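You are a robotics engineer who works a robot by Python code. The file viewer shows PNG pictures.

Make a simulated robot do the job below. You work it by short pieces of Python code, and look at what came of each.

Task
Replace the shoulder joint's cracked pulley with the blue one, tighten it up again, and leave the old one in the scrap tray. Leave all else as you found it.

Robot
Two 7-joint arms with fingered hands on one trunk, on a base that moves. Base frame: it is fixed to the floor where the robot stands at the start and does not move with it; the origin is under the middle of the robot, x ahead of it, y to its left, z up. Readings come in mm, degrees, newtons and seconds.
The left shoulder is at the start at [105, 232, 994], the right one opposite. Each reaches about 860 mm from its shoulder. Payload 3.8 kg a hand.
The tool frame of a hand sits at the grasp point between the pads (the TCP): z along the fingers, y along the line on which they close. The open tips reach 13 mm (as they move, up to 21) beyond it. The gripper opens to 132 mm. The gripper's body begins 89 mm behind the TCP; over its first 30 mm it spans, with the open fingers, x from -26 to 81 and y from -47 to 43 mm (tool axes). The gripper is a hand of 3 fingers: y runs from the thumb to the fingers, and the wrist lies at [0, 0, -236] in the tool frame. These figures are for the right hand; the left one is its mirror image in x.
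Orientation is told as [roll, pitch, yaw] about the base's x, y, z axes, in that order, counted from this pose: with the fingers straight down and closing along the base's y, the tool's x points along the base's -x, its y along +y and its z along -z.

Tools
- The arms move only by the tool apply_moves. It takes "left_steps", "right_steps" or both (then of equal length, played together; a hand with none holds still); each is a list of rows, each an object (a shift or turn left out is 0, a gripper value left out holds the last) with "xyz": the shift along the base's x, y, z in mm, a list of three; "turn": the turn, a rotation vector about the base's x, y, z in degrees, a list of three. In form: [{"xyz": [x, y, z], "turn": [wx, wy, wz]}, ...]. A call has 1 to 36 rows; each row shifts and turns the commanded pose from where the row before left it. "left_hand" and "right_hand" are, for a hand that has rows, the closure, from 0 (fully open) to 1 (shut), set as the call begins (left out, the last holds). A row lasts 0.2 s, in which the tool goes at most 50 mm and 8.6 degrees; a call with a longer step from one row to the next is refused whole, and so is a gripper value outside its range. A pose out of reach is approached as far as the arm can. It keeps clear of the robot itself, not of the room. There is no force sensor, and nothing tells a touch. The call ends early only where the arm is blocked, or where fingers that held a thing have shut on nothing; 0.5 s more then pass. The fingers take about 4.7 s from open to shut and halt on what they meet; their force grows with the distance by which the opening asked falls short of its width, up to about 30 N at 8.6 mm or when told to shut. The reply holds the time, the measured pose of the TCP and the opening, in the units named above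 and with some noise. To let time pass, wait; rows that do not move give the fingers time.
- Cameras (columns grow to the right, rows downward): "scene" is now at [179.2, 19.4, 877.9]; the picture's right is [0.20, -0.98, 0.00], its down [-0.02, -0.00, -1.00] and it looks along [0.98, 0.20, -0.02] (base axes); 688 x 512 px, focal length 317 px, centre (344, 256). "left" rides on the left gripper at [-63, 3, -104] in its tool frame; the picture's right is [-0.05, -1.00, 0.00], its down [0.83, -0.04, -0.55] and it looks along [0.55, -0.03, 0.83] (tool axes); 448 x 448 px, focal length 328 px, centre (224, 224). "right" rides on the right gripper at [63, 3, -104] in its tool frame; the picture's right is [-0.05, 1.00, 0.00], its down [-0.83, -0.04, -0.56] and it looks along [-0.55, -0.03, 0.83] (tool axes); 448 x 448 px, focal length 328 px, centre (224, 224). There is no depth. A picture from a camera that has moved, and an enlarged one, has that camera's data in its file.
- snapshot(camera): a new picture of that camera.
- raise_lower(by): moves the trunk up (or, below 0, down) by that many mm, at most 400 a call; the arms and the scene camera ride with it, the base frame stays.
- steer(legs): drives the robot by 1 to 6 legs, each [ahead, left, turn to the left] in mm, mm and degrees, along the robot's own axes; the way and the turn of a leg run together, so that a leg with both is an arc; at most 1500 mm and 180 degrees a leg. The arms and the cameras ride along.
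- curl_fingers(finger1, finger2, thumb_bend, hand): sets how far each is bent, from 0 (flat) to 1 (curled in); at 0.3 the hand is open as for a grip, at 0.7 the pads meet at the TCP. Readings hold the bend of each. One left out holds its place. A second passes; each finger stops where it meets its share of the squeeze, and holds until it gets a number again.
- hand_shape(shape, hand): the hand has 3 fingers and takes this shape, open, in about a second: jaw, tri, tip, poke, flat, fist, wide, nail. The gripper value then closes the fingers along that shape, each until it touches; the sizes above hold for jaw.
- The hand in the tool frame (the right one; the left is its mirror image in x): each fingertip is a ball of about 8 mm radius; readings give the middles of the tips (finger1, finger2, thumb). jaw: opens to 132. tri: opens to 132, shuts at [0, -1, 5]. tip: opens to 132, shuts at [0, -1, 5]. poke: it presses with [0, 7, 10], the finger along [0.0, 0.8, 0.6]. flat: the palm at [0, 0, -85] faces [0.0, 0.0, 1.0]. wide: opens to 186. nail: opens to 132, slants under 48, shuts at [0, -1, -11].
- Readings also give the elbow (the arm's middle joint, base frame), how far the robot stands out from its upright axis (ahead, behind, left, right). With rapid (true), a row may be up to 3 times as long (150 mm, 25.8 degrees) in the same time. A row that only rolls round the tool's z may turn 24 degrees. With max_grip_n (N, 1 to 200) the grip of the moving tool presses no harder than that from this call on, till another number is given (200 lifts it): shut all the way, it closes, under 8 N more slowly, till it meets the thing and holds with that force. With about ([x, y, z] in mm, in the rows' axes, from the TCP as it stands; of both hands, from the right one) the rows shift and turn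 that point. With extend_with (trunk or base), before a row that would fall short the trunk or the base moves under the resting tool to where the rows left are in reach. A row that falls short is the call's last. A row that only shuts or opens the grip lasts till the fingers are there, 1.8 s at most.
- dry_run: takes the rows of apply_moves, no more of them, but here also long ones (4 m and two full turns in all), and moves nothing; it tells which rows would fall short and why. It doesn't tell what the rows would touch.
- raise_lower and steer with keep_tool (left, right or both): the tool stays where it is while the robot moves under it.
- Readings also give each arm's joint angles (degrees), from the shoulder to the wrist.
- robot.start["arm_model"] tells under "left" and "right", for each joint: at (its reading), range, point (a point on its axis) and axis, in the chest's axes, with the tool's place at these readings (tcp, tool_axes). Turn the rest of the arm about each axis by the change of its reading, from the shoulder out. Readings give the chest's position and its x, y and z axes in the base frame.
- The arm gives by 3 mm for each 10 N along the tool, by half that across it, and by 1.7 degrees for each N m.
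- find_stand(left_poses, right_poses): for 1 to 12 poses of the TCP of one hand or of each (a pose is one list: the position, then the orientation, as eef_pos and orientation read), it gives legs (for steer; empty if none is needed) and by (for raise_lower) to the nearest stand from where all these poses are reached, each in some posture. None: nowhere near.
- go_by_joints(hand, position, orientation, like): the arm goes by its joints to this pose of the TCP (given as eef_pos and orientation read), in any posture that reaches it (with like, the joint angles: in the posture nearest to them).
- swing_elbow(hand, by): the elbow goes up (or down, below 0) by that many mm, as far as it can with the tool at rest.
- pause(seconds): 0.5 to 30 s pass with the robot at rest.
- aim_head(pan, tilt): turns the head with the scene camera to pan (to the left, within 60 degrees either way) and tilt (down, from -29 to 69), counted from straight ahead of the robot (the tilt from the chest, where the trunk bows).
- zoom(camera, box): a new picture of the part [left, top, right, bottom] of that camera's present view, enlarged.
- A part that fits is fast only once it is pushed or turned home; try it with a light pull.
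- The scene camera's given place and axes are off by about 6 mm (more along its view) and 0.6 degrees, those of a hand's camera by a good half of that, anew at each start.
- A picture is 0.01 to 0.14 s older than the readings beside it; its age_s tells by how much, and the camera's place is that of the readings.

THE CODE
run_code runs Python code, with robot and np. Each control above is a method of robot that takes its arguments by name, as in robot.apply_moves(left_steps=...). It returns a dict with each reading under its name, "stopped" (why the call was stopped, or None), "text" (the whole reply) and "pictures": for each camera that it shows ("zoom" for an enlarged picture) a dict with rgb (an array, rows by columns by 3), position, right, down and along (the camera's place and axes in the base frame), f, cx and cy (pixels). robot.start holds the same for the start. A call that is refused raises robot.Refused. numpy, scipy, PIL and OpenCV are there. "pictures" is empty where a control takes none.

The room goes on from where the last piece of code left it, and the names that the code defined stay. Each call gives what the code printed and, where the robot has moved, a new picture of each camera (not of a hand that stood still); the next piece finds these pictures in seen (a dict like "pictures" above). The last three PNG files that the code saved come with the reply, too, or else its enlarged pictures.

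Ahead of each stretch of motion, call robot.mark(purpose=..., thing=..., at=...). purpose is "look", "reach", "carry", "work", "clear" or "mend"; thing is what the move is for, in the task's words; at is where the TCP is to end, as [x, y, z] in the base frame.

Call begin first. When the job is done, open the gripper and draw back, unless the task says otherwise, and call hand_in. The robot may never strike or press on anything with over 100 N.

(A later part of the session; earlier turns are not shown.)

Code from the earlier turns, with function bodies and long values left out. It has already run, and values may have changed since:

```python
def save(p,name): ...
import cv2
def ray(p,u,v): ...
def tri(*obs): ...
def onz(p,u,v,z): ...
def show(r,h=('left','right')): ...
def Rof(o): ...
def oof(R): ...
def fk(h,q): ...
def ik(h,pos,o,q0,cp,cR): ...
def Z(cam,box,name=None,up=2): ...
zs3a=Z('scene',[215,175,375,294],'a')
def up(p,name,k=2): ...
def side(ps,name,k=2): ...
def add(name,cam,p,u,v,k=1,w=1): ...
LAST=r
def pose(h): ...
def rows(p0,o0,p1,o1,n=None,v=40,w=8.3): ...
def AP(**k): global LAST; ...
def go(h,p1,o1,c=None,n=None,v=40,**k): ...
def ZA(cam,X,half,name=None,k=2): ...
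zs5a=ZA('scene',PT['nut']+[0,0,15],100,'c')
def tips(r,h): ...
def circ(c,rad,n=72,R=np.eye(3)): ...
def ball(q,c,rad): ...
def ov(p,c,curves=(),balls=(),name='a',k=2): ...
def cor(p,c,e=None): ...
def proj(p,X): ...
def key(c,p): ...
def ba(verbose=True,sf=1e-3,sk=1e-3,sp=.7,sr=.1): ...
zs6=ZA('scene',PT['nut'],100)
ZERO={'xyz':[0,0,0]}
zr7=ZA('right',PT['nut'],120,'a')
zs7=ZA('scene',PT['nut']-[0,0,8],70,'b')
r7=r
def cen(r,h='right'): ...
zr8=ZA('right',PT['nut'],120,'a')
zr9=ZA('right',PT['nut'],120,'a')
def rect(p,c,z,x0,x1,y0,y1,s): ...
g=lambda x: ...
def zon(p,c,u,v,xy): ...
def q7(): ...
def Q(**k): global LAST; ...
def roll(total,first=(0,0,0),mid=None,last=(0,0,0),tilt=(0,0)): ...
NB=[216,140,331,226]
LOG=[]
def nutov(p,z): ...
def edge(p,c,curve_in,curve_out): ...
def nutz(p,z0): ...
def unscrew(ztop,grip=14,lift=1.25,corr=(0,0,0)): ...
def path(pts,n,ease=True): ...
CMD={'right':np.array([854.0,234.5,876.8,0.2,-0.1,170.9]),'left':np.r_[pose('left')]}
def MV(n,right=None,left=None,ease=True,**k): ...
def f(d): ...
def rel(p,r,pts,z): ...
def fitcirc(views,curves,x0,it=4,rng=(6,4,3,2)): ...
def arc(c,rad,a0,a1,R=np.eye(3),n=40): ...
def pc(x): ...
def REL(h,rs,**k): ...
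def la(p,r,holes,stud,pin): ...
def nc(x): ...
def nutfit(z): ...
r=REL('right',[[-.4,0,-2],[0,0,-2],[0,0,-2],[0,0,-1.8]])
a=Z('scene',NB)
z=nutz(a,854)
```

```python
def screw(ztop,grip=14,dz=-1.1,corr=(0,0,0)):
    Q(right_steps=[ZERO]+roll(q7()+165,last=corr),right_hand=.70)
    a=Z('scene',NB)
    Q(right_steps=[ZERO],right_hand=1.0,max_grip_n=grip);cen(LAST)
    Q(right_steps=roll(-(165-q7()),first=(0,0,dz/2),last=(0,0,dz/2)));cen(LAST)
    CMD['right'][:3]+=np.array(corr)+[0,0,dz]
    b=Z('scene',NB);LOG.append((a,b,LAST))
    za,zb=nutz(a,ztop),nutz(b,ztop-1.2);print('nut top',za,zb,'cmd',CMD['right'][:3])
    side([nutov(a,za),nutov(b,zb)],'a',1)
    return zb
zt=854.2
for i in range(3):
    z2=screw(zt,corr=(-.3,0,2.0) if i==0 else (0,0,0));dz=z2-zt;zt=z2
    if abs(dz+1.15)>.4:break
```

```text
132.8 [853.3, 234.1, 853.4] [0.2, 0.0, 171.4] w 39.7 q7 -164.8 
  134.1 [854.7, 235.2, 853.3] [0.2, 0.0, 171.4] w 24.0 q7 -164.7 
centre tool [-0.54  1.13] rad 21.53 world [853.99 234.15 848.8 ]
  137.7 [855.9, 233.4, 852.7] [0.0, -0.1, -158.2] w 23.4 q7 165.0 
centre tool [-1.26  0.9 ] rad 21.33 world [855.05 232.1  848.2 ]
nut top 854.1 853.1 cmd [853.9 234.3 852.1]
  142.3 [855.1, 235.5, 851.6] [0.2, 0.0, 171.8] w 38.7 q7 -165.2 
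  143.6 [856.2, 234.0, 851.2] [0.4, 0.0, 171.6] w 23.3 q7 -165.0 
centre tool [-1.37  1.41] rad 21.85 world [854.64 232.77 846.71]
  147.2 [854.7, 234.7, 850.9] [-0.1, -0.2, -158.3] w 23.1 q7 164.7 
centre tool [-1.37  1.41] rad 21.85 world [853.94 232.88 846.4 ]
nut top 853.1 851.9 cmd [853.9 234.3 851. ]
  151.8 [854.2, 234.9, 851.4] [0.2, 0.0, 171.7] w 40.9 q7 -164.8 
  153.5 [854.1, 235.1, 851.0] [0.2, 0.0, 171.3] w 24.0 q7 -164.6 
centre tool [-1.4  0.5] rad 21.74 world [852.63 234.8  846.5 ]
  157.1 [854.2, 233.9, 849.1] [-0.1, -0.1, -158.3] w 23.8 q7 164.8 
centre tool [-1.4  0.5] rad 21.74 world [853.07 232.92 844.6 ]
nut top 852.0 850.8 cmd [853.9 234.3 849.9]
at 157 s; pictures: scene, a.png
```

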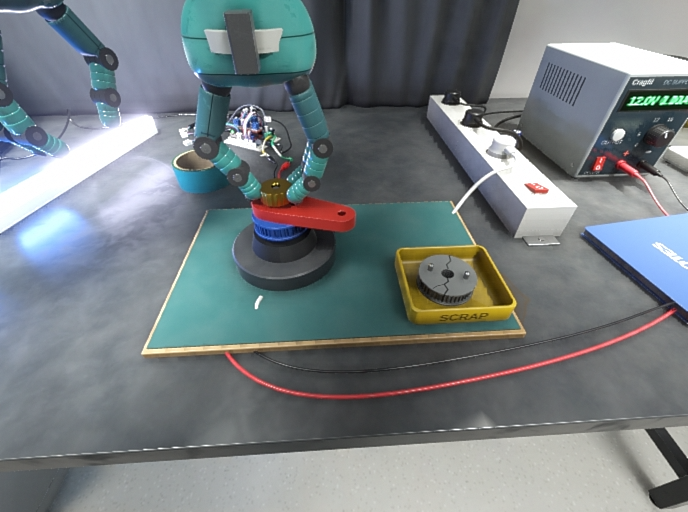

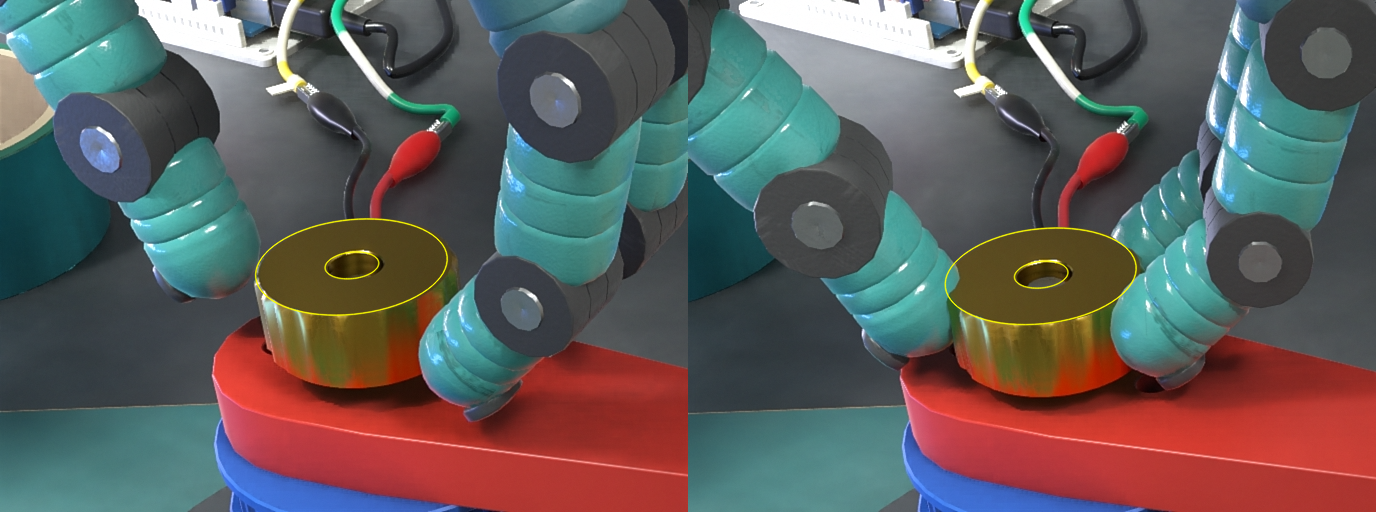

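```python
Q(right_steps=[ZERO]+roll(q7()+165,last=(0,0,.2)),right_hand=.70)
Q(right_steps=[ZERO],right_hand=1.0,max_grip_n=28);cen(LAST);print(LAST['right_fingertips'])
RB=[180,150,270,240]
TS=[(0,LAST,Z('right',RB),Z('scene',NB))];y0=LAST['right_orientation'][2]
def turn(angles):
    Q(right_steps=[{'turn':[0,0,-a]} for a in angles]);tot=TS[-1][0]+sum(angles)
    TS.append((tot,LAST,Z('right',RB),Z('scene',NB)))
    print('total',tot,'lag',round((LAST['right_orientation'][2]-(y0-tot)+180)%360-180,2),'nut',nutz(TS[-1][3],850.5),LAST['right_fingertips'])
    side([t[2] for t in TS[-4:]],'a',1);side([t[3] for t in TS[-2:]],'b',1)
turn([10,20,22,22,22,22,20,16,12,10,8,6])
```

```text
161.7 [855.0, 234.9, 849.3] [0.3, -0.1, 171.7] w 38.9 q7 -165.2 
  163.0 [855.0, 234.4, 849.9] [0.6, 0.0, 171.5] w 23.6 q7 -165.0 
centre tool [-0.93  1.32] rad 21.51 world [853.88 233.19 845.41]
[[12.4, 18.2, 4.9], [-12.1, 19.7, 4.8], [1.1, -20.1, 3.8]]
  165.9 [849.5, 237.2, 849.9] [0.2, 0.6, -17.7] w 18.3 q7 24.6 
total 190 lag 0.8 nut 849.4 [[11.7, -1.7, -3.5], [-12.4, 23.3, 6.9], [-0.6, -14.0, 2.7]]
at 166 s; pictures: scene, right, a.png, b.png
```

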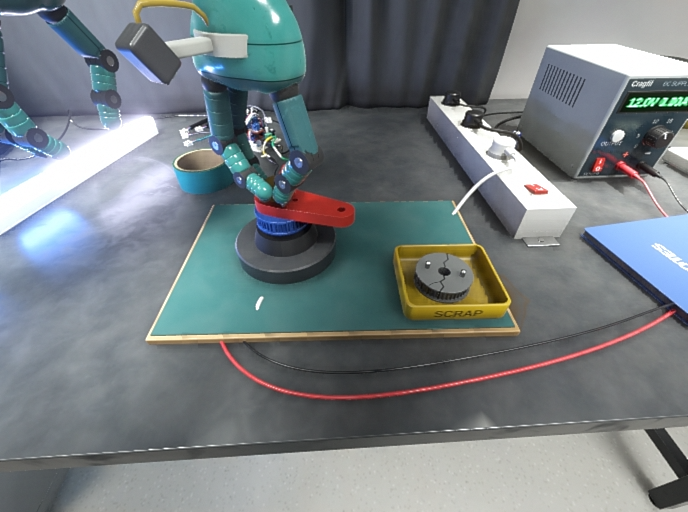

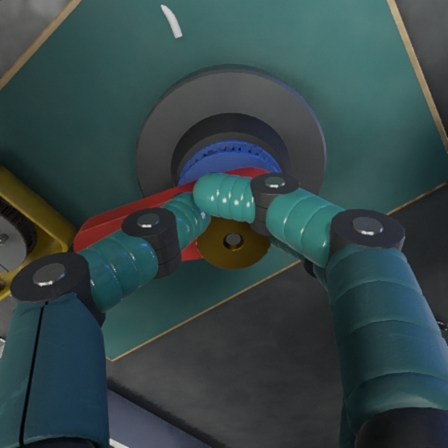

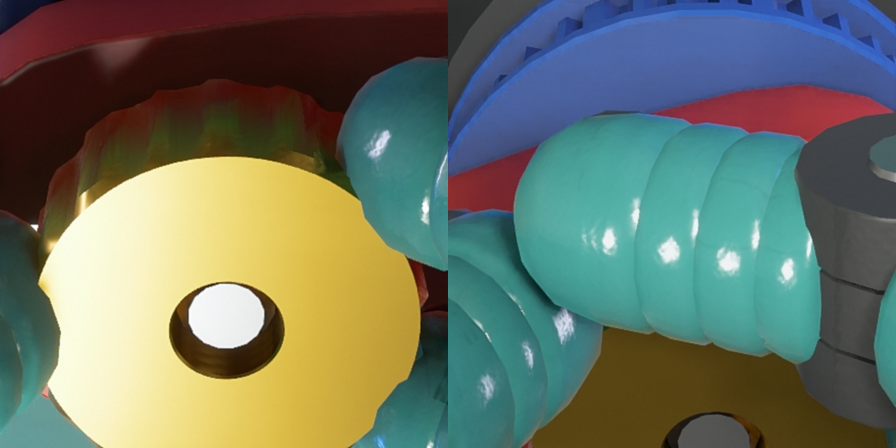

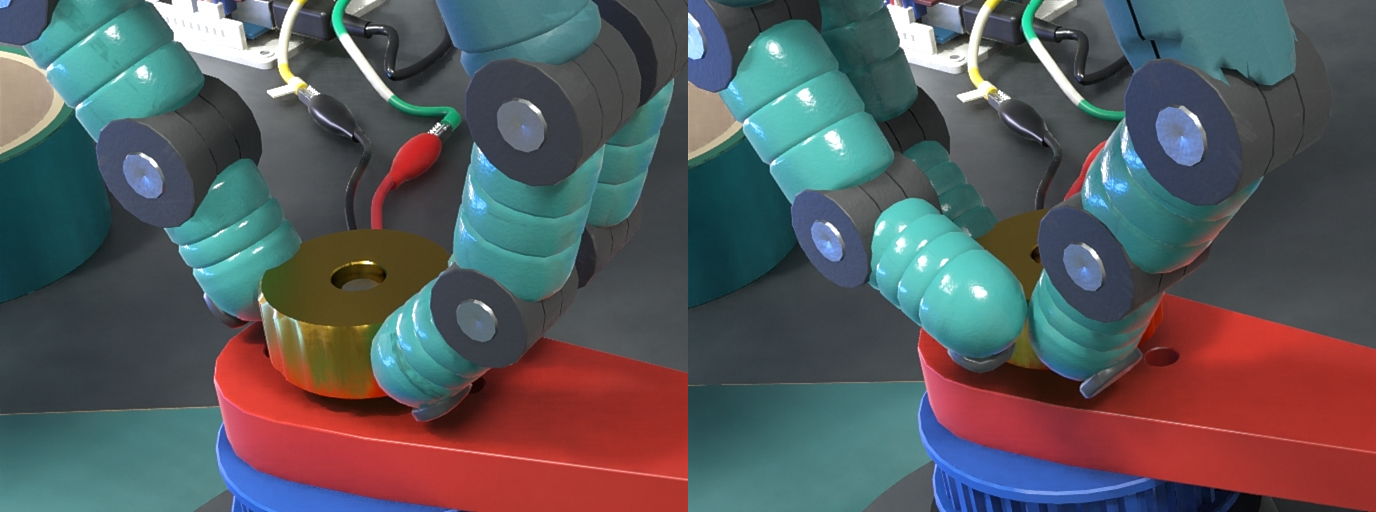

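```python
robot.mark(purpose='mend',thing='nut',at=[860,237,850])
r=AP(right_steps=[ZERO],right_hand=.55)
r41=r;zs41=Z('scene',[226,150,366,254],'a');zs41c=Z('scene',[130,120,540,425],'b');zr41=Z('right',[104,90,344,330]);zl41=ZA('left',[860,237,835],60);side([zr41,zl41],'c')
```

```text
t 167.5 stopped None
right [854.6, 234.5, 850.0] [0.0, 0.1, -18.2] w 59.6 bend [0.52, 0.52, 0.52] tips [[12.0, 37.4, 5.1], [-11.7, 37.9, 5.2], [-0.3, -37.7, 3.9]] 
   q [104.1, 27.1, -89.2, 84.6, 92.7, -74.3, 24.7] elbow [857.8, -52.6, 1164.1]
base [425.2, 54.1, 17.8] chest [434.9, 59.3, 1154.2] [0.9186, 0.2946, -0.2633] trunk [-449.0, 33.0] out [581.0, 280.0, 510.0, 315.0] head [-3.1, 42.0]
EXTRA ["right joints allow a turn about the tool's z of: [150.0, -190.0]"]
at 168 s; pictures: scene, right, a.png, b.png, c.png
```

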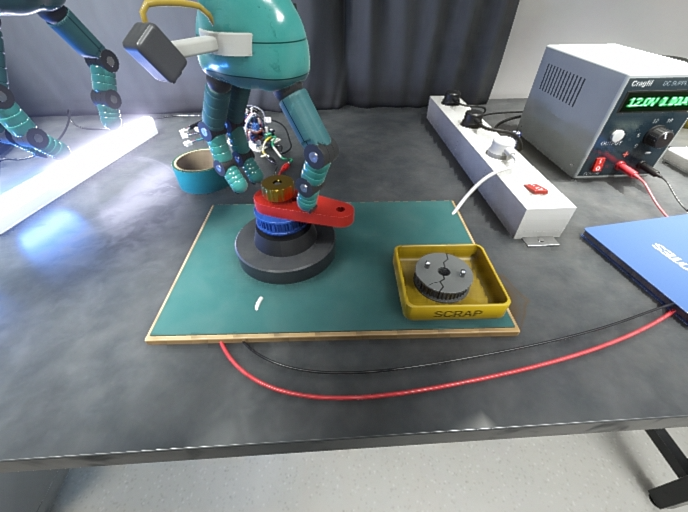

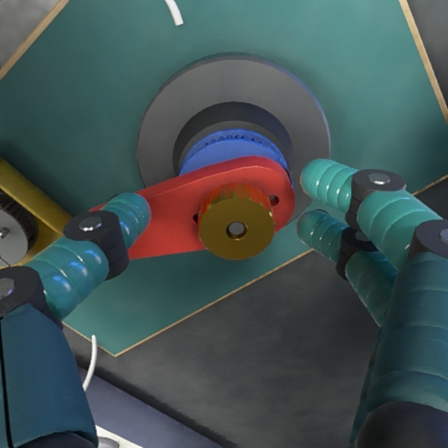

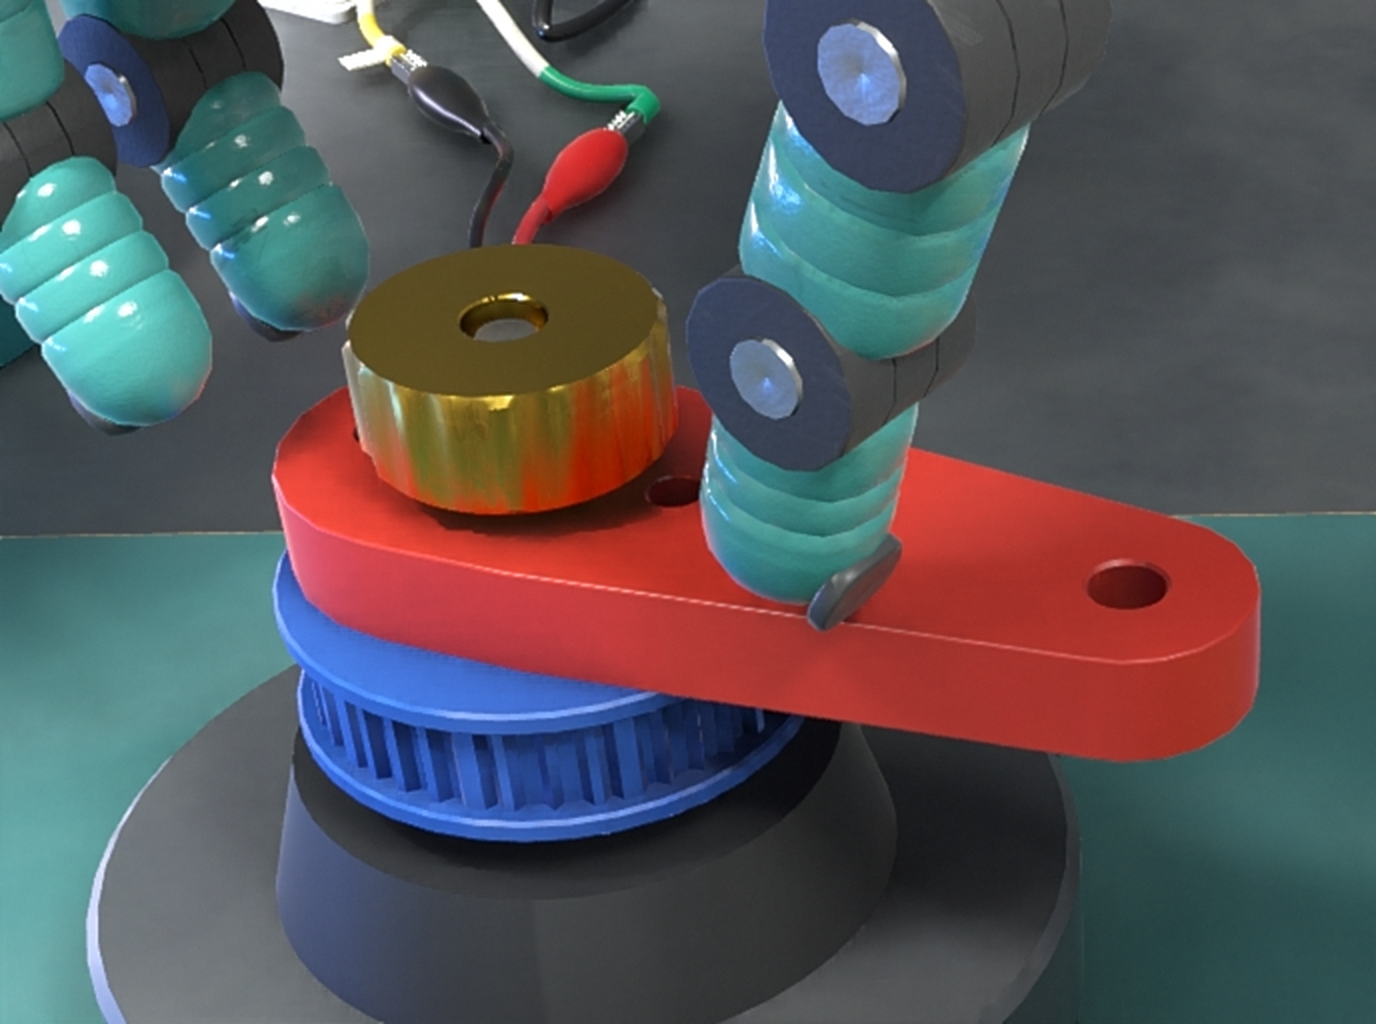

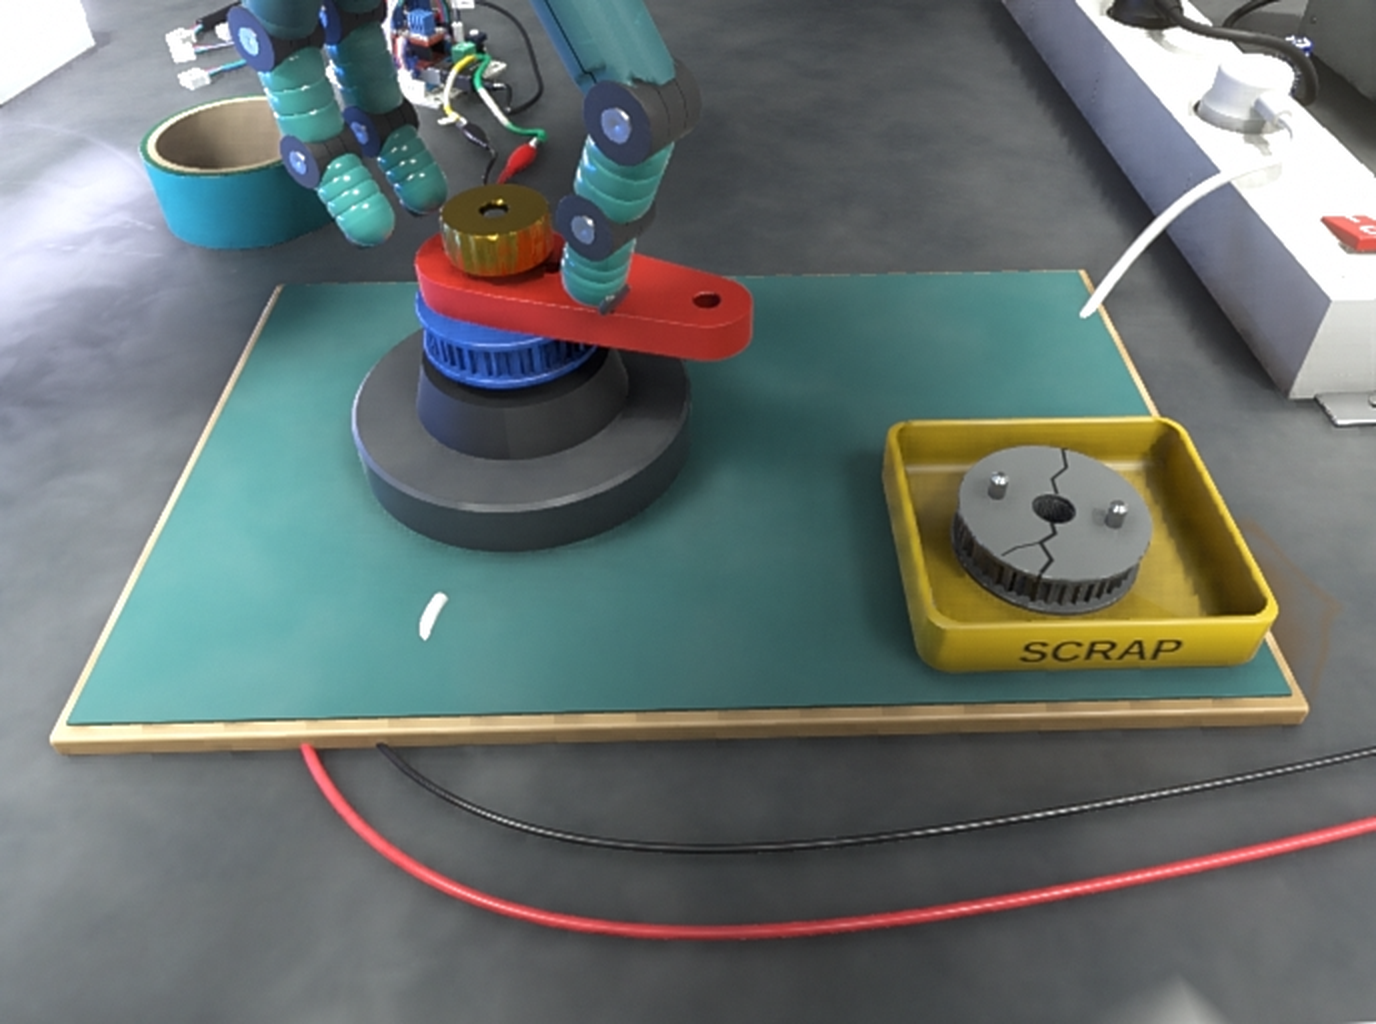

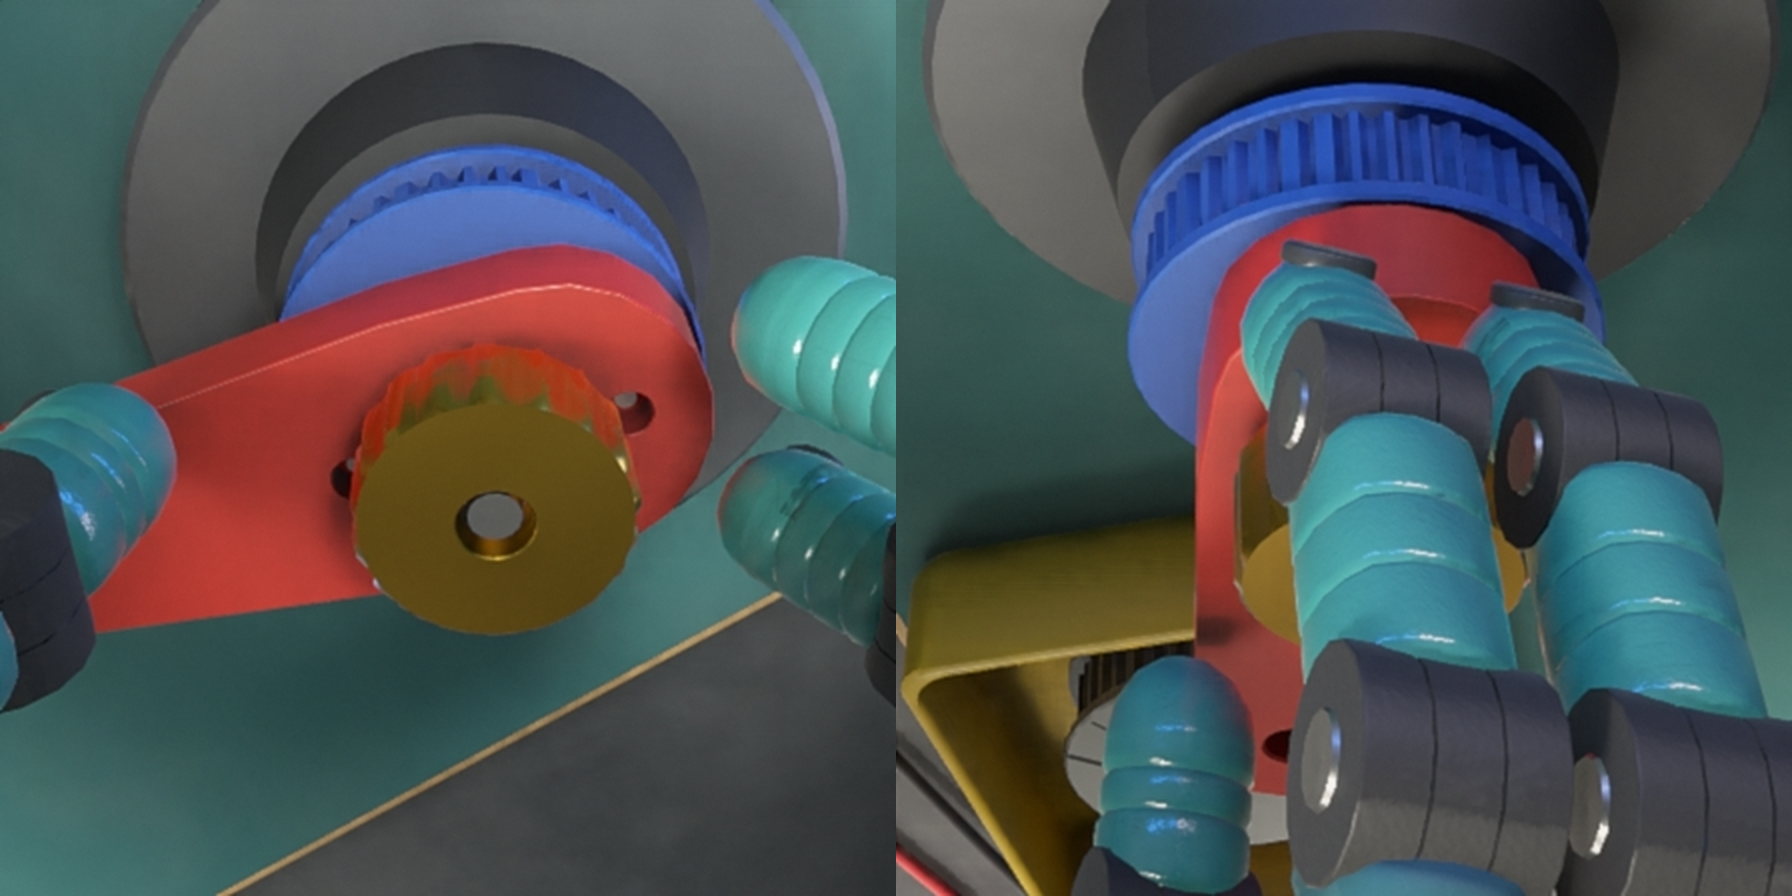

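```python
qs=cor(zs41,'s');N2=onz(qs,504/2,317/2,850.1);print(N2,onz(qs,1128/2,584/2,833.7))
qc=cor(zs41c,'s');print([onz(qc,u/2,v/2,761).round(1) for u,v in((282,285),(1079,270),(67,723),(1292,694))])
def depth(p,c,ztop,uv,d0=1.8):
    X=onz(cor(p,c),uv[0],uv[1],ztop)
    cu=lambda x:[[arc([x[0],x[1],ztop],x[3],0,360),arc([x[0],x[1],ztop-x[2]],x[4],0,360)]]
    x,e=fitcirc([(p,c)],cu,[X[0],X[1],d0,4.25,2.85],rng=(2,2,1.5,1.5));print(x.round(3),round(e,2))
    im=ov(p,c,cu(x)[0],name=None,k=4);u,v=(np.array(uv)*4).astype(int);h=int(p['f']/110*7*4)
    return cv2.resize(im[max(v-h,0):v+h,max(u-h,0):u+h],(400,400))
zr41b=Z('right',[199,192,274,267])
ims=[depth(zr7,'r',850.1,(220.2,216)),depth(zr8,'r',850.3,(217.7,217.5),2),depth(zr9,'r',851.2,(212,207),2.9),depth(TS[0][2],'r',850.8,(226,331),2.4),depth(zr41,'r',850.1,(248.5,262.7)),depth(zr41b,'r',850.1,(228,231))]
side(ims[:3],'a',1);side(ims[3:],'b',1)
```

```text
[863.56748358 237.77337678 850.1       ] [857.16538434 171.86072282 833.7       ]
[array([927.2, 375.1, 761. ]), array([1021.2,   55.8,  761. ]), array([724.2, 314.5, 761. ]), array([817.3,  -3.6, 761. ])]
[854.032 236.462   1.617   4.499   3.081] 0.13
[851.201 236.668   1.823   4.437   3.042] 0.16
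[857.688 235.903   2.745   4.474   3.046] 0.19
[857.43  235.372   2.208   4.508   3.013] 0.21
[860.557 233.681   1.651   4.231   3.041] 0.25
[860.43  233.768   1.513   4.348   2.997] 0.25
at 168 s; pictures: a.png, b.png
```

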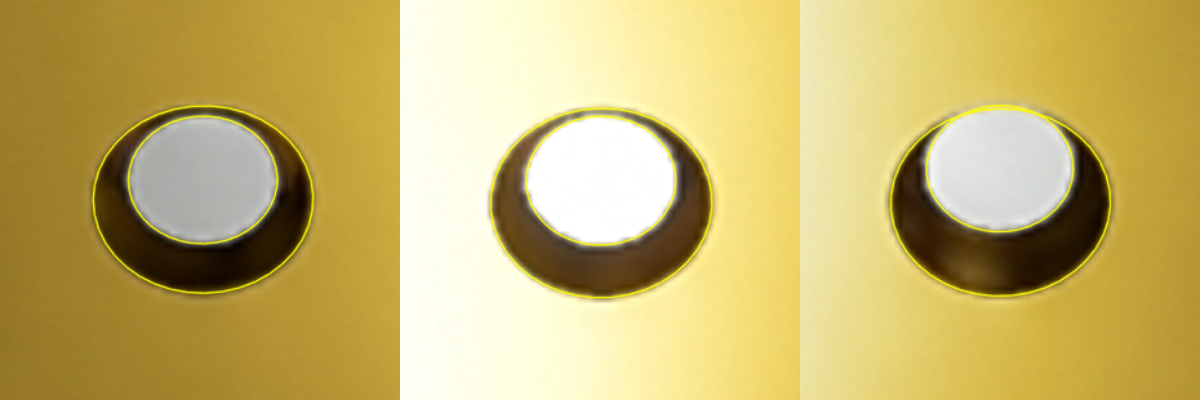

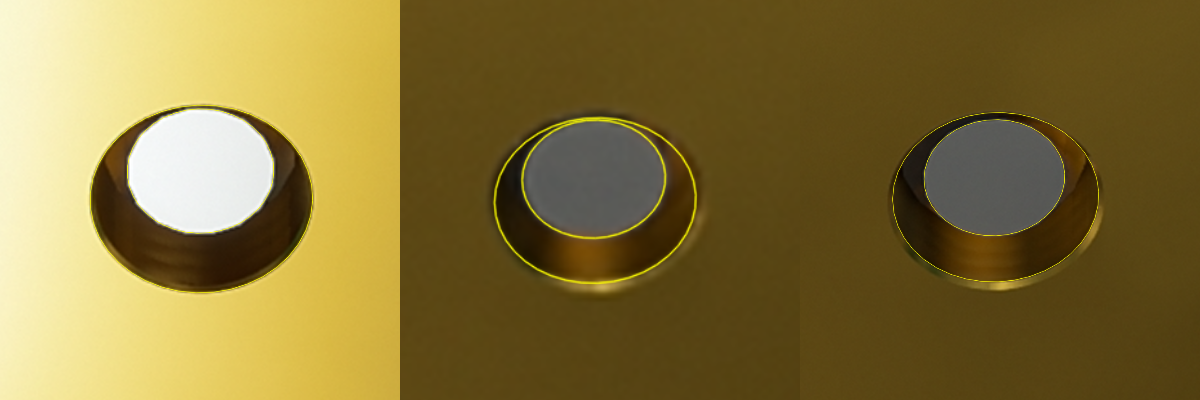

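```python
robot.mark(purpose='work',thing='tighten the nut',at=[864,236.3,850])
Q(right_steps=[{'xyz':[6,1.2,-.2]},{'xyz':[4,.8,-.1]},ZERO],right_hand=.68)
zr42=Z('right',[150,140,300,290]);zs42=Z('scene',[226,150,366,254]);r42=LAST
print('rel');rel(zr7,r7,[(440.5,432),(441,433)],850.1)
side([zr42,zs42],'a',1)
```

```text
168.6 [864.5, 236.8, 849.3] [0.0, 0.2, -18.2] w 41.0 q7 22.6 
rel
[ 1.65 -1.88 -1.01] dist 0.14 dir -134.82
at 169 s; pictures: scene, right, a.png
```

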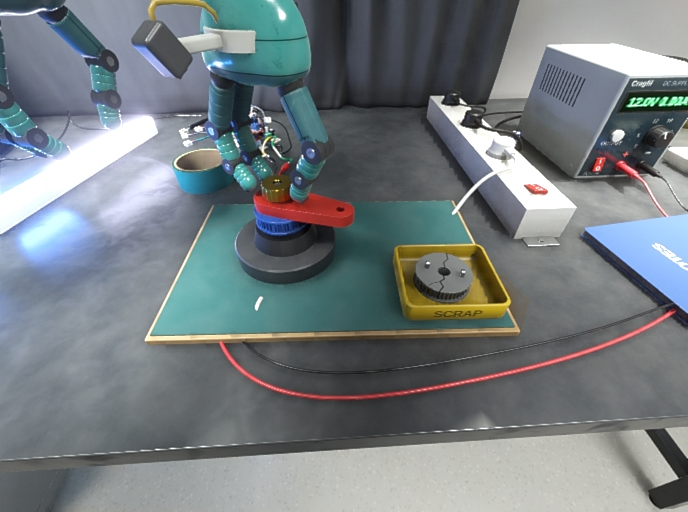

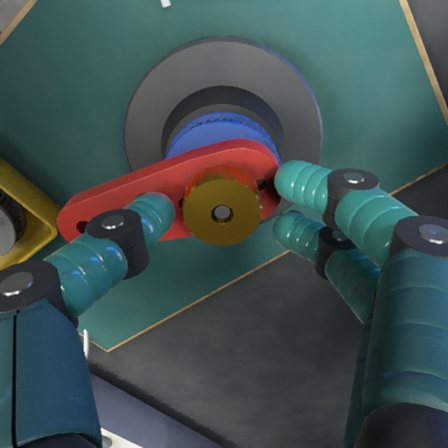

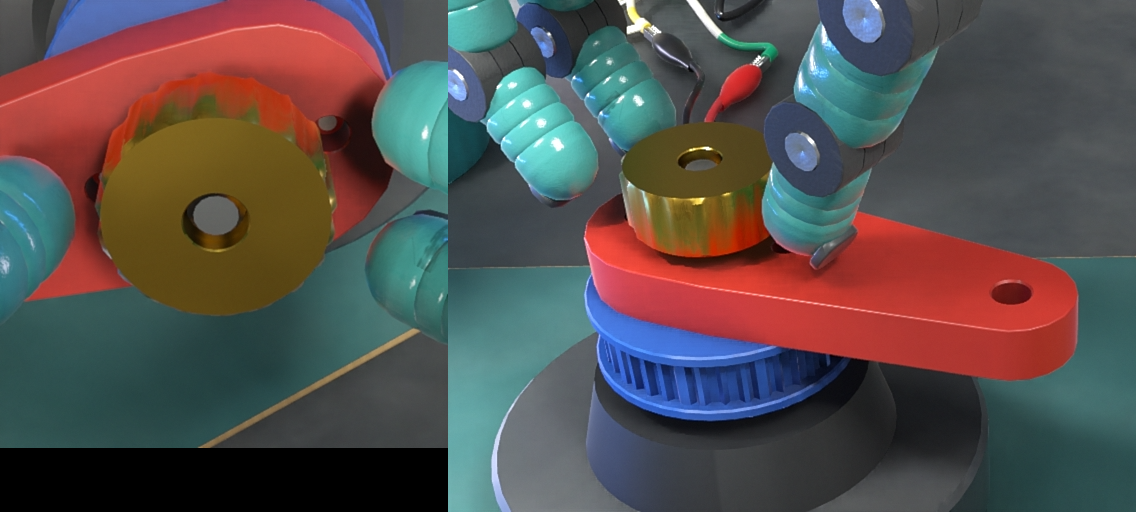

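```python
Q(right_steps=[ZERO],right_hand=.885,max_grip_n=25);cen(LAST);print(LAST['right_fingertips'])
RB=[174,152,274,252];NB2=[226,150,341,236]
TS=[(0,LAST,Z('right',RB),Z('scene',NB2))];y0=LAST['right_orientation'][2]
def turn(angles):
    Q(right_steps=[{'turn':[0,0,-a]} for a in angles]);tot=TS[-1][0]+sum(angles)
    TS.append((tot,LAST,Z('right',RB),Z('scene',NB2)))
    print('total',tot,'lag',round((LAST['right_orientation'][2]-(y0-tot)+180)%360-180,2),LAST['right_fingertips'])
    side([t[2] for t in TS[-2:]],'a',2);side([t[3] for t in TS[-2:]],'b',1)
turn([4,4])
```

```text
169.7 [863.6, 235.8, 849.8] [-0.1, 0.1, -18.2] w 25.8 q7 22.6 
centre tool [0.93 1.27] rad 21.1 world [863.1 237.3 845.3]
[[13.4, 18.3, 4.3], [-11.8, 18.1, 4.0], [-0.2, -19.8, 3.8]]
  170.4 [863.6, 235.8, 849.9] [0.2, 0.1, -25.4] w 25.6 q7 29.9 
total 8 lag 0.8 [[13.4, 18.3, 4.3], [-11.8, 18.1, 4.0], [-0.2, -19.8, 3.8]]
at 170 s; pictures: scene, right, a.png, b.png
```

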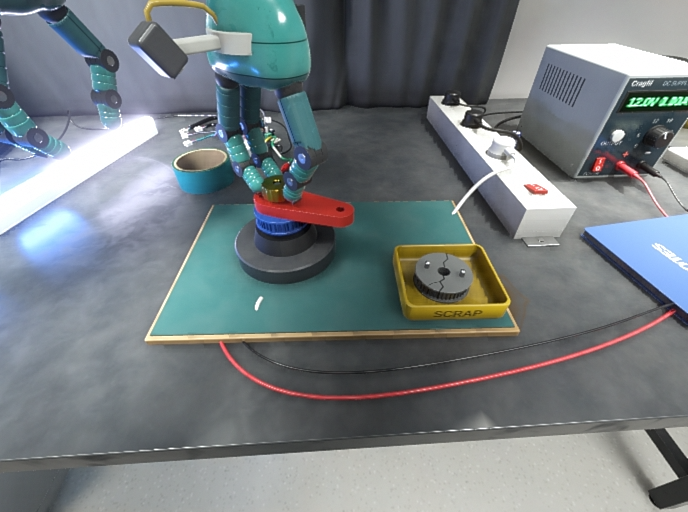

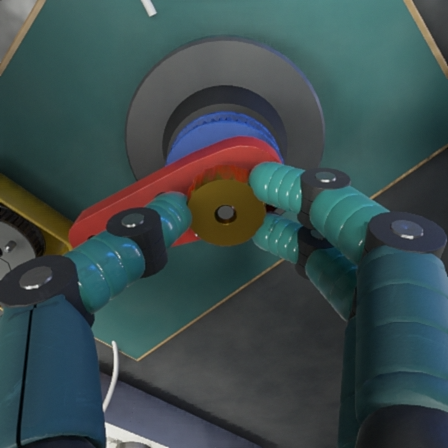

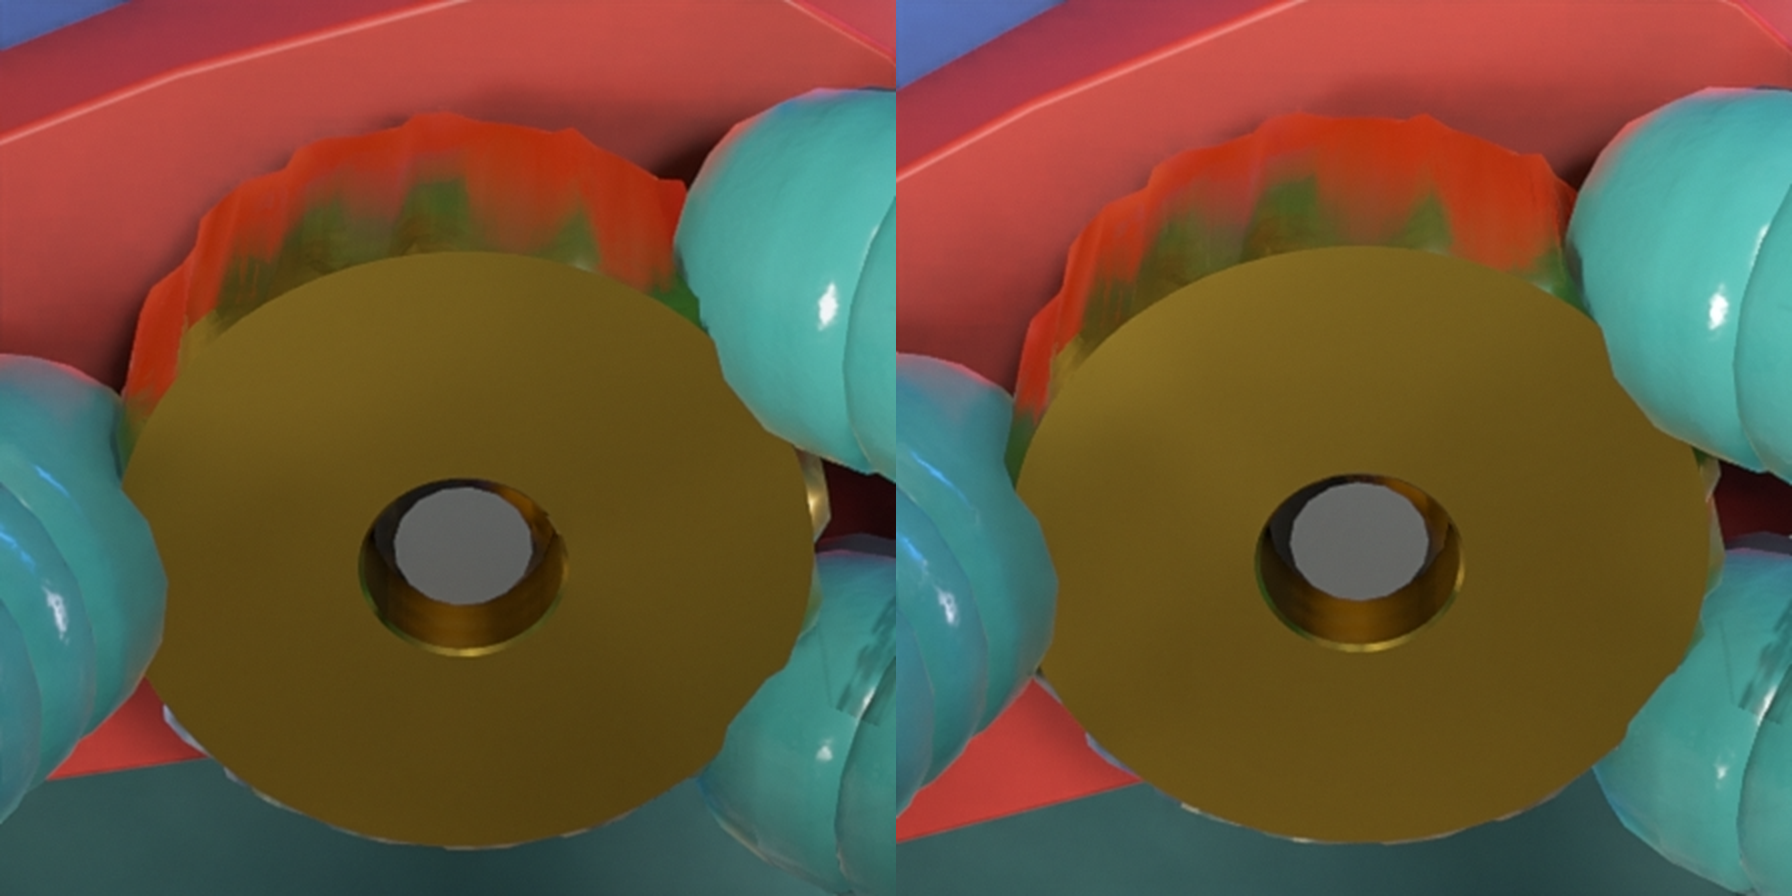

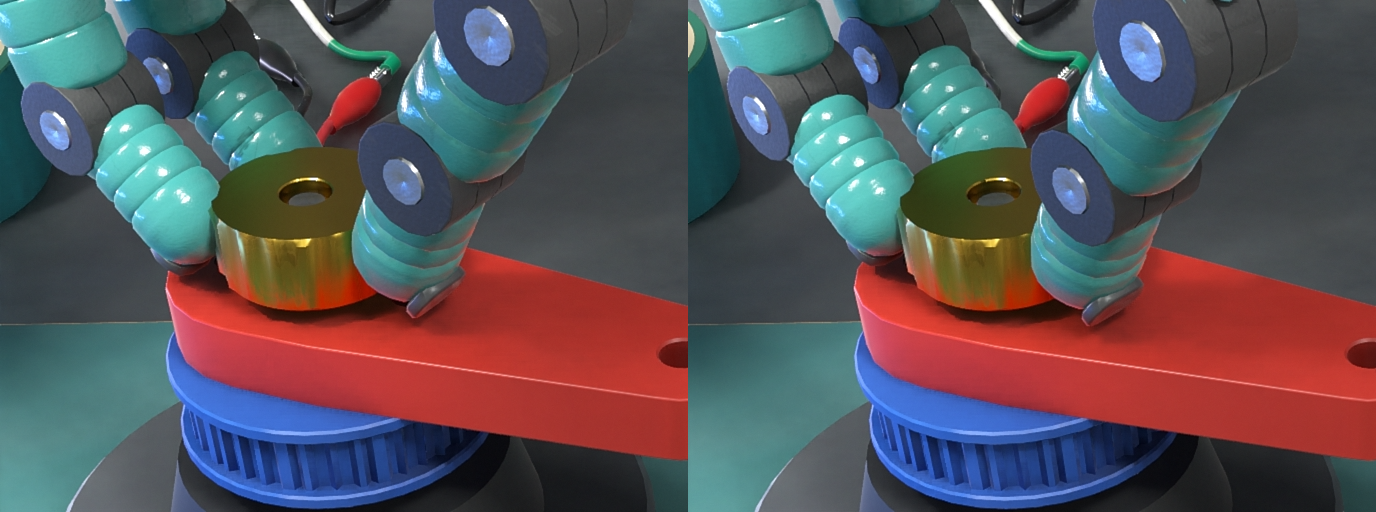

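```python
def prof(p,xy):
    q=cor(p,'s');cu=lambda x:[[arc([x[0],x[1],850.1],15.25,-20,75),arc([x[0],x[1],850.1],15.25,160,250)]]
    x,e=fitcirc([(p,'s')],cu,xy,rng=(3,2,2,1.5))
    c=np.r_[x,850.1];d=c-q['position'];el=np.arctan2(-d[2],np.linalg.norm(d[:2]));u=np.r_[d[:2]/np.linalg.norm(d[:2]),0];w=np.array([-u[1],u[0],0])
    s=np.arange(7,-7,-.03);t=np.arange(7,-7,-.03);P=c+s[:,None,None]*u+t[None,:,None]*w;uv=proj(q,P)-.5
    im=cv2.remap(p['rgb'],uv[...,0].astype('f4'),uv[...,1].astype('f4'),cv2.INTER_CUBIC)
    b=im[:,abs(t)<1,2].astype(float).mean(1);m=(s>-3.3)&(s<-1.5);hi=np.median(b[m])
    lo1=b[(s>.9)&(s<2)].mean();lo2=b[(s<-5.3)&(s>-6.3)].mean()
    far=-2+((b[(s>=-2)&(s<2)]-lo1)/(hi-lo1)).sum()*.03;near=-2-((b[(s<-2)&(s>-6)]-lo2)/(hi-lo2)).sum()*.03
    print(x.round(2),'el',np.degrees(el).round(2),'far',far.round(2),'near',near.round(2),'depth',((3-far)*np.tan(el)).round(3),((7.25-(far-near))*np.tan(el)).round(3),'blue',hi.round(),lo1.round(),lo2.round())
    return im
ims=[prof(p,[852.6,234.85]) for p in(zs3a,zs5a,zs6,zs7)]+[prof(p,[863.5,237.8]) for p in(zs41,zs42,TS[0][3],TS[1][3])]
side([ims[0],ims[3],ims[4],ims[6]],'a',1)
def stack(p,xy):
    cu=lambda x:[[arc([x[0],x[1],850.1],15.25,-20,75),arc([x[0],x[1],850.1],15.25,160,250),arc([x[0],x[1],x[2]],30.2,150,260),arc([x[0],x[1],x[3]],27.8,150,250)]]
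    x,e=fitcirc([(p,'s')],cu,[*xy,799.7,805.7]);print(x.round(2),round(e,2));return ov(p,'s',cu(x)[0],name=None,k=1)
side([stack(zs7,[852.6,234.85]),stack(zs41,[863.5,237.8])],'b',1);stack(zs3a,[852.6,234.85]);stack(zs42,[863.5,237.8]);
```

```text
[853.14 235.26] el 29.35 far -0.19 near -4.8 depth 1.796 1.488 blue 86.0 6.0 32.0
[853.09 235.15] el 29.4 far -0.12 near -4.78 depth 1.76 1.464 blue 81.0 5.0 32.0
[853.13 235.2 ] el 29.4 far -0.21 near -4.79 depth 1.811 1.508 blue 78.0 6.0 32.0
[853.08 235.13] el 29.4 far -0.17 near -4.82 depth 1.786 1.463 blue 81.0 5.0 30.0
[863.45 237.72] el 28.59 far -0.43 near -4.99 depth 1.87 1.467 blue 78.0 10.0 32.0
[863.4  237.72] el 28.59 far -0.36 near -4.92 depth 1.833 1.468 blue 81.0 11.0 32.0
[863.49 237.71] el 28.58 far -0.39 near -4.81 depth 1.846 1.54 blue 74.0 7.0 30.0
[863.47 237.7 ] el 28.58 far -0.42 near -4.77 depth 1.862 1.577 blue 69.0 7.0 27.0
[853.06 235.21 800.1  805.9 ] 0.25
[863.43 237.74 800.03 805.76] 0.24
[853.13 235.28 800.04 805.88] 0.25
[863.41 237.76 800.04 805.77] 0.25
at 170 s; pictures: a.png, b.png
```

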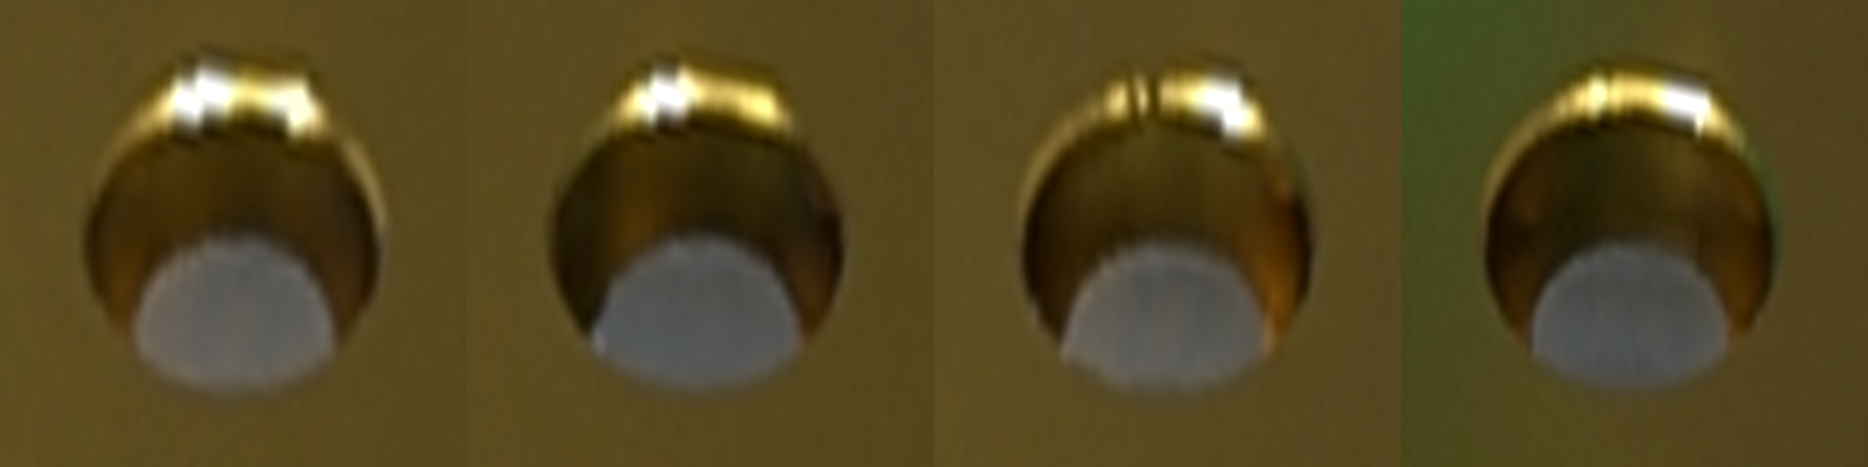

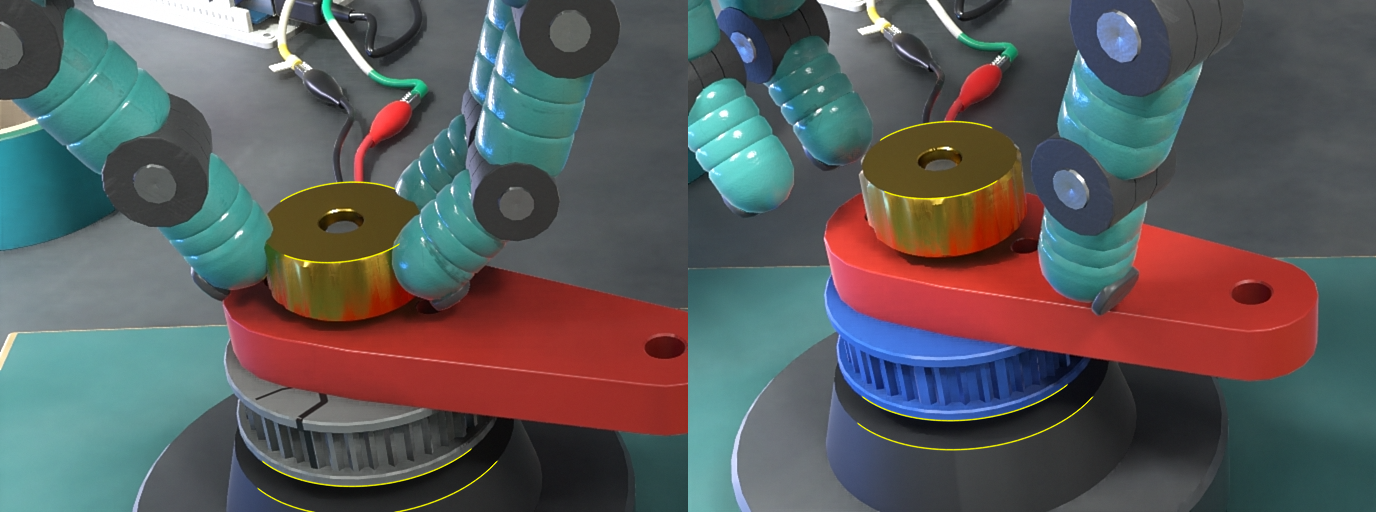

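```python
Q(right_steps=[ZERO]+[{'turn':[0,0,-a]} for a in (4,4,4)],right_hand=.908,max_grip_n=32)
TS.append((20,LAST,Z('right',RB),Z('scene',NB2)));print(LAST['right_fingertips'],'lag',LAST['right_orientation'][2]-(y0-20))
side([t[2] for t in TS[-2:]],'a',2);side([t[3] for t in TS[-2:]],'b',1);prof(TS[-1][3],[863.5,237.8]);
```

```text
171.6 [861.6, 237.4, 848.0] [0.3, 0.2, -37.7] w 25.3 q7 42.8 
[[11.9, 16.0, 4.4], [-12.4, 19.9, 4.7], [-0.2, -19.8, 3.8]] lag 0.5
[863.64 237.64] el 28.56 far -1.83 near -3.56 depth 2.63 3.006 blue 170.0 168.0 177.0
at 172 s; pictures: scene, right, a.png, b.png
```

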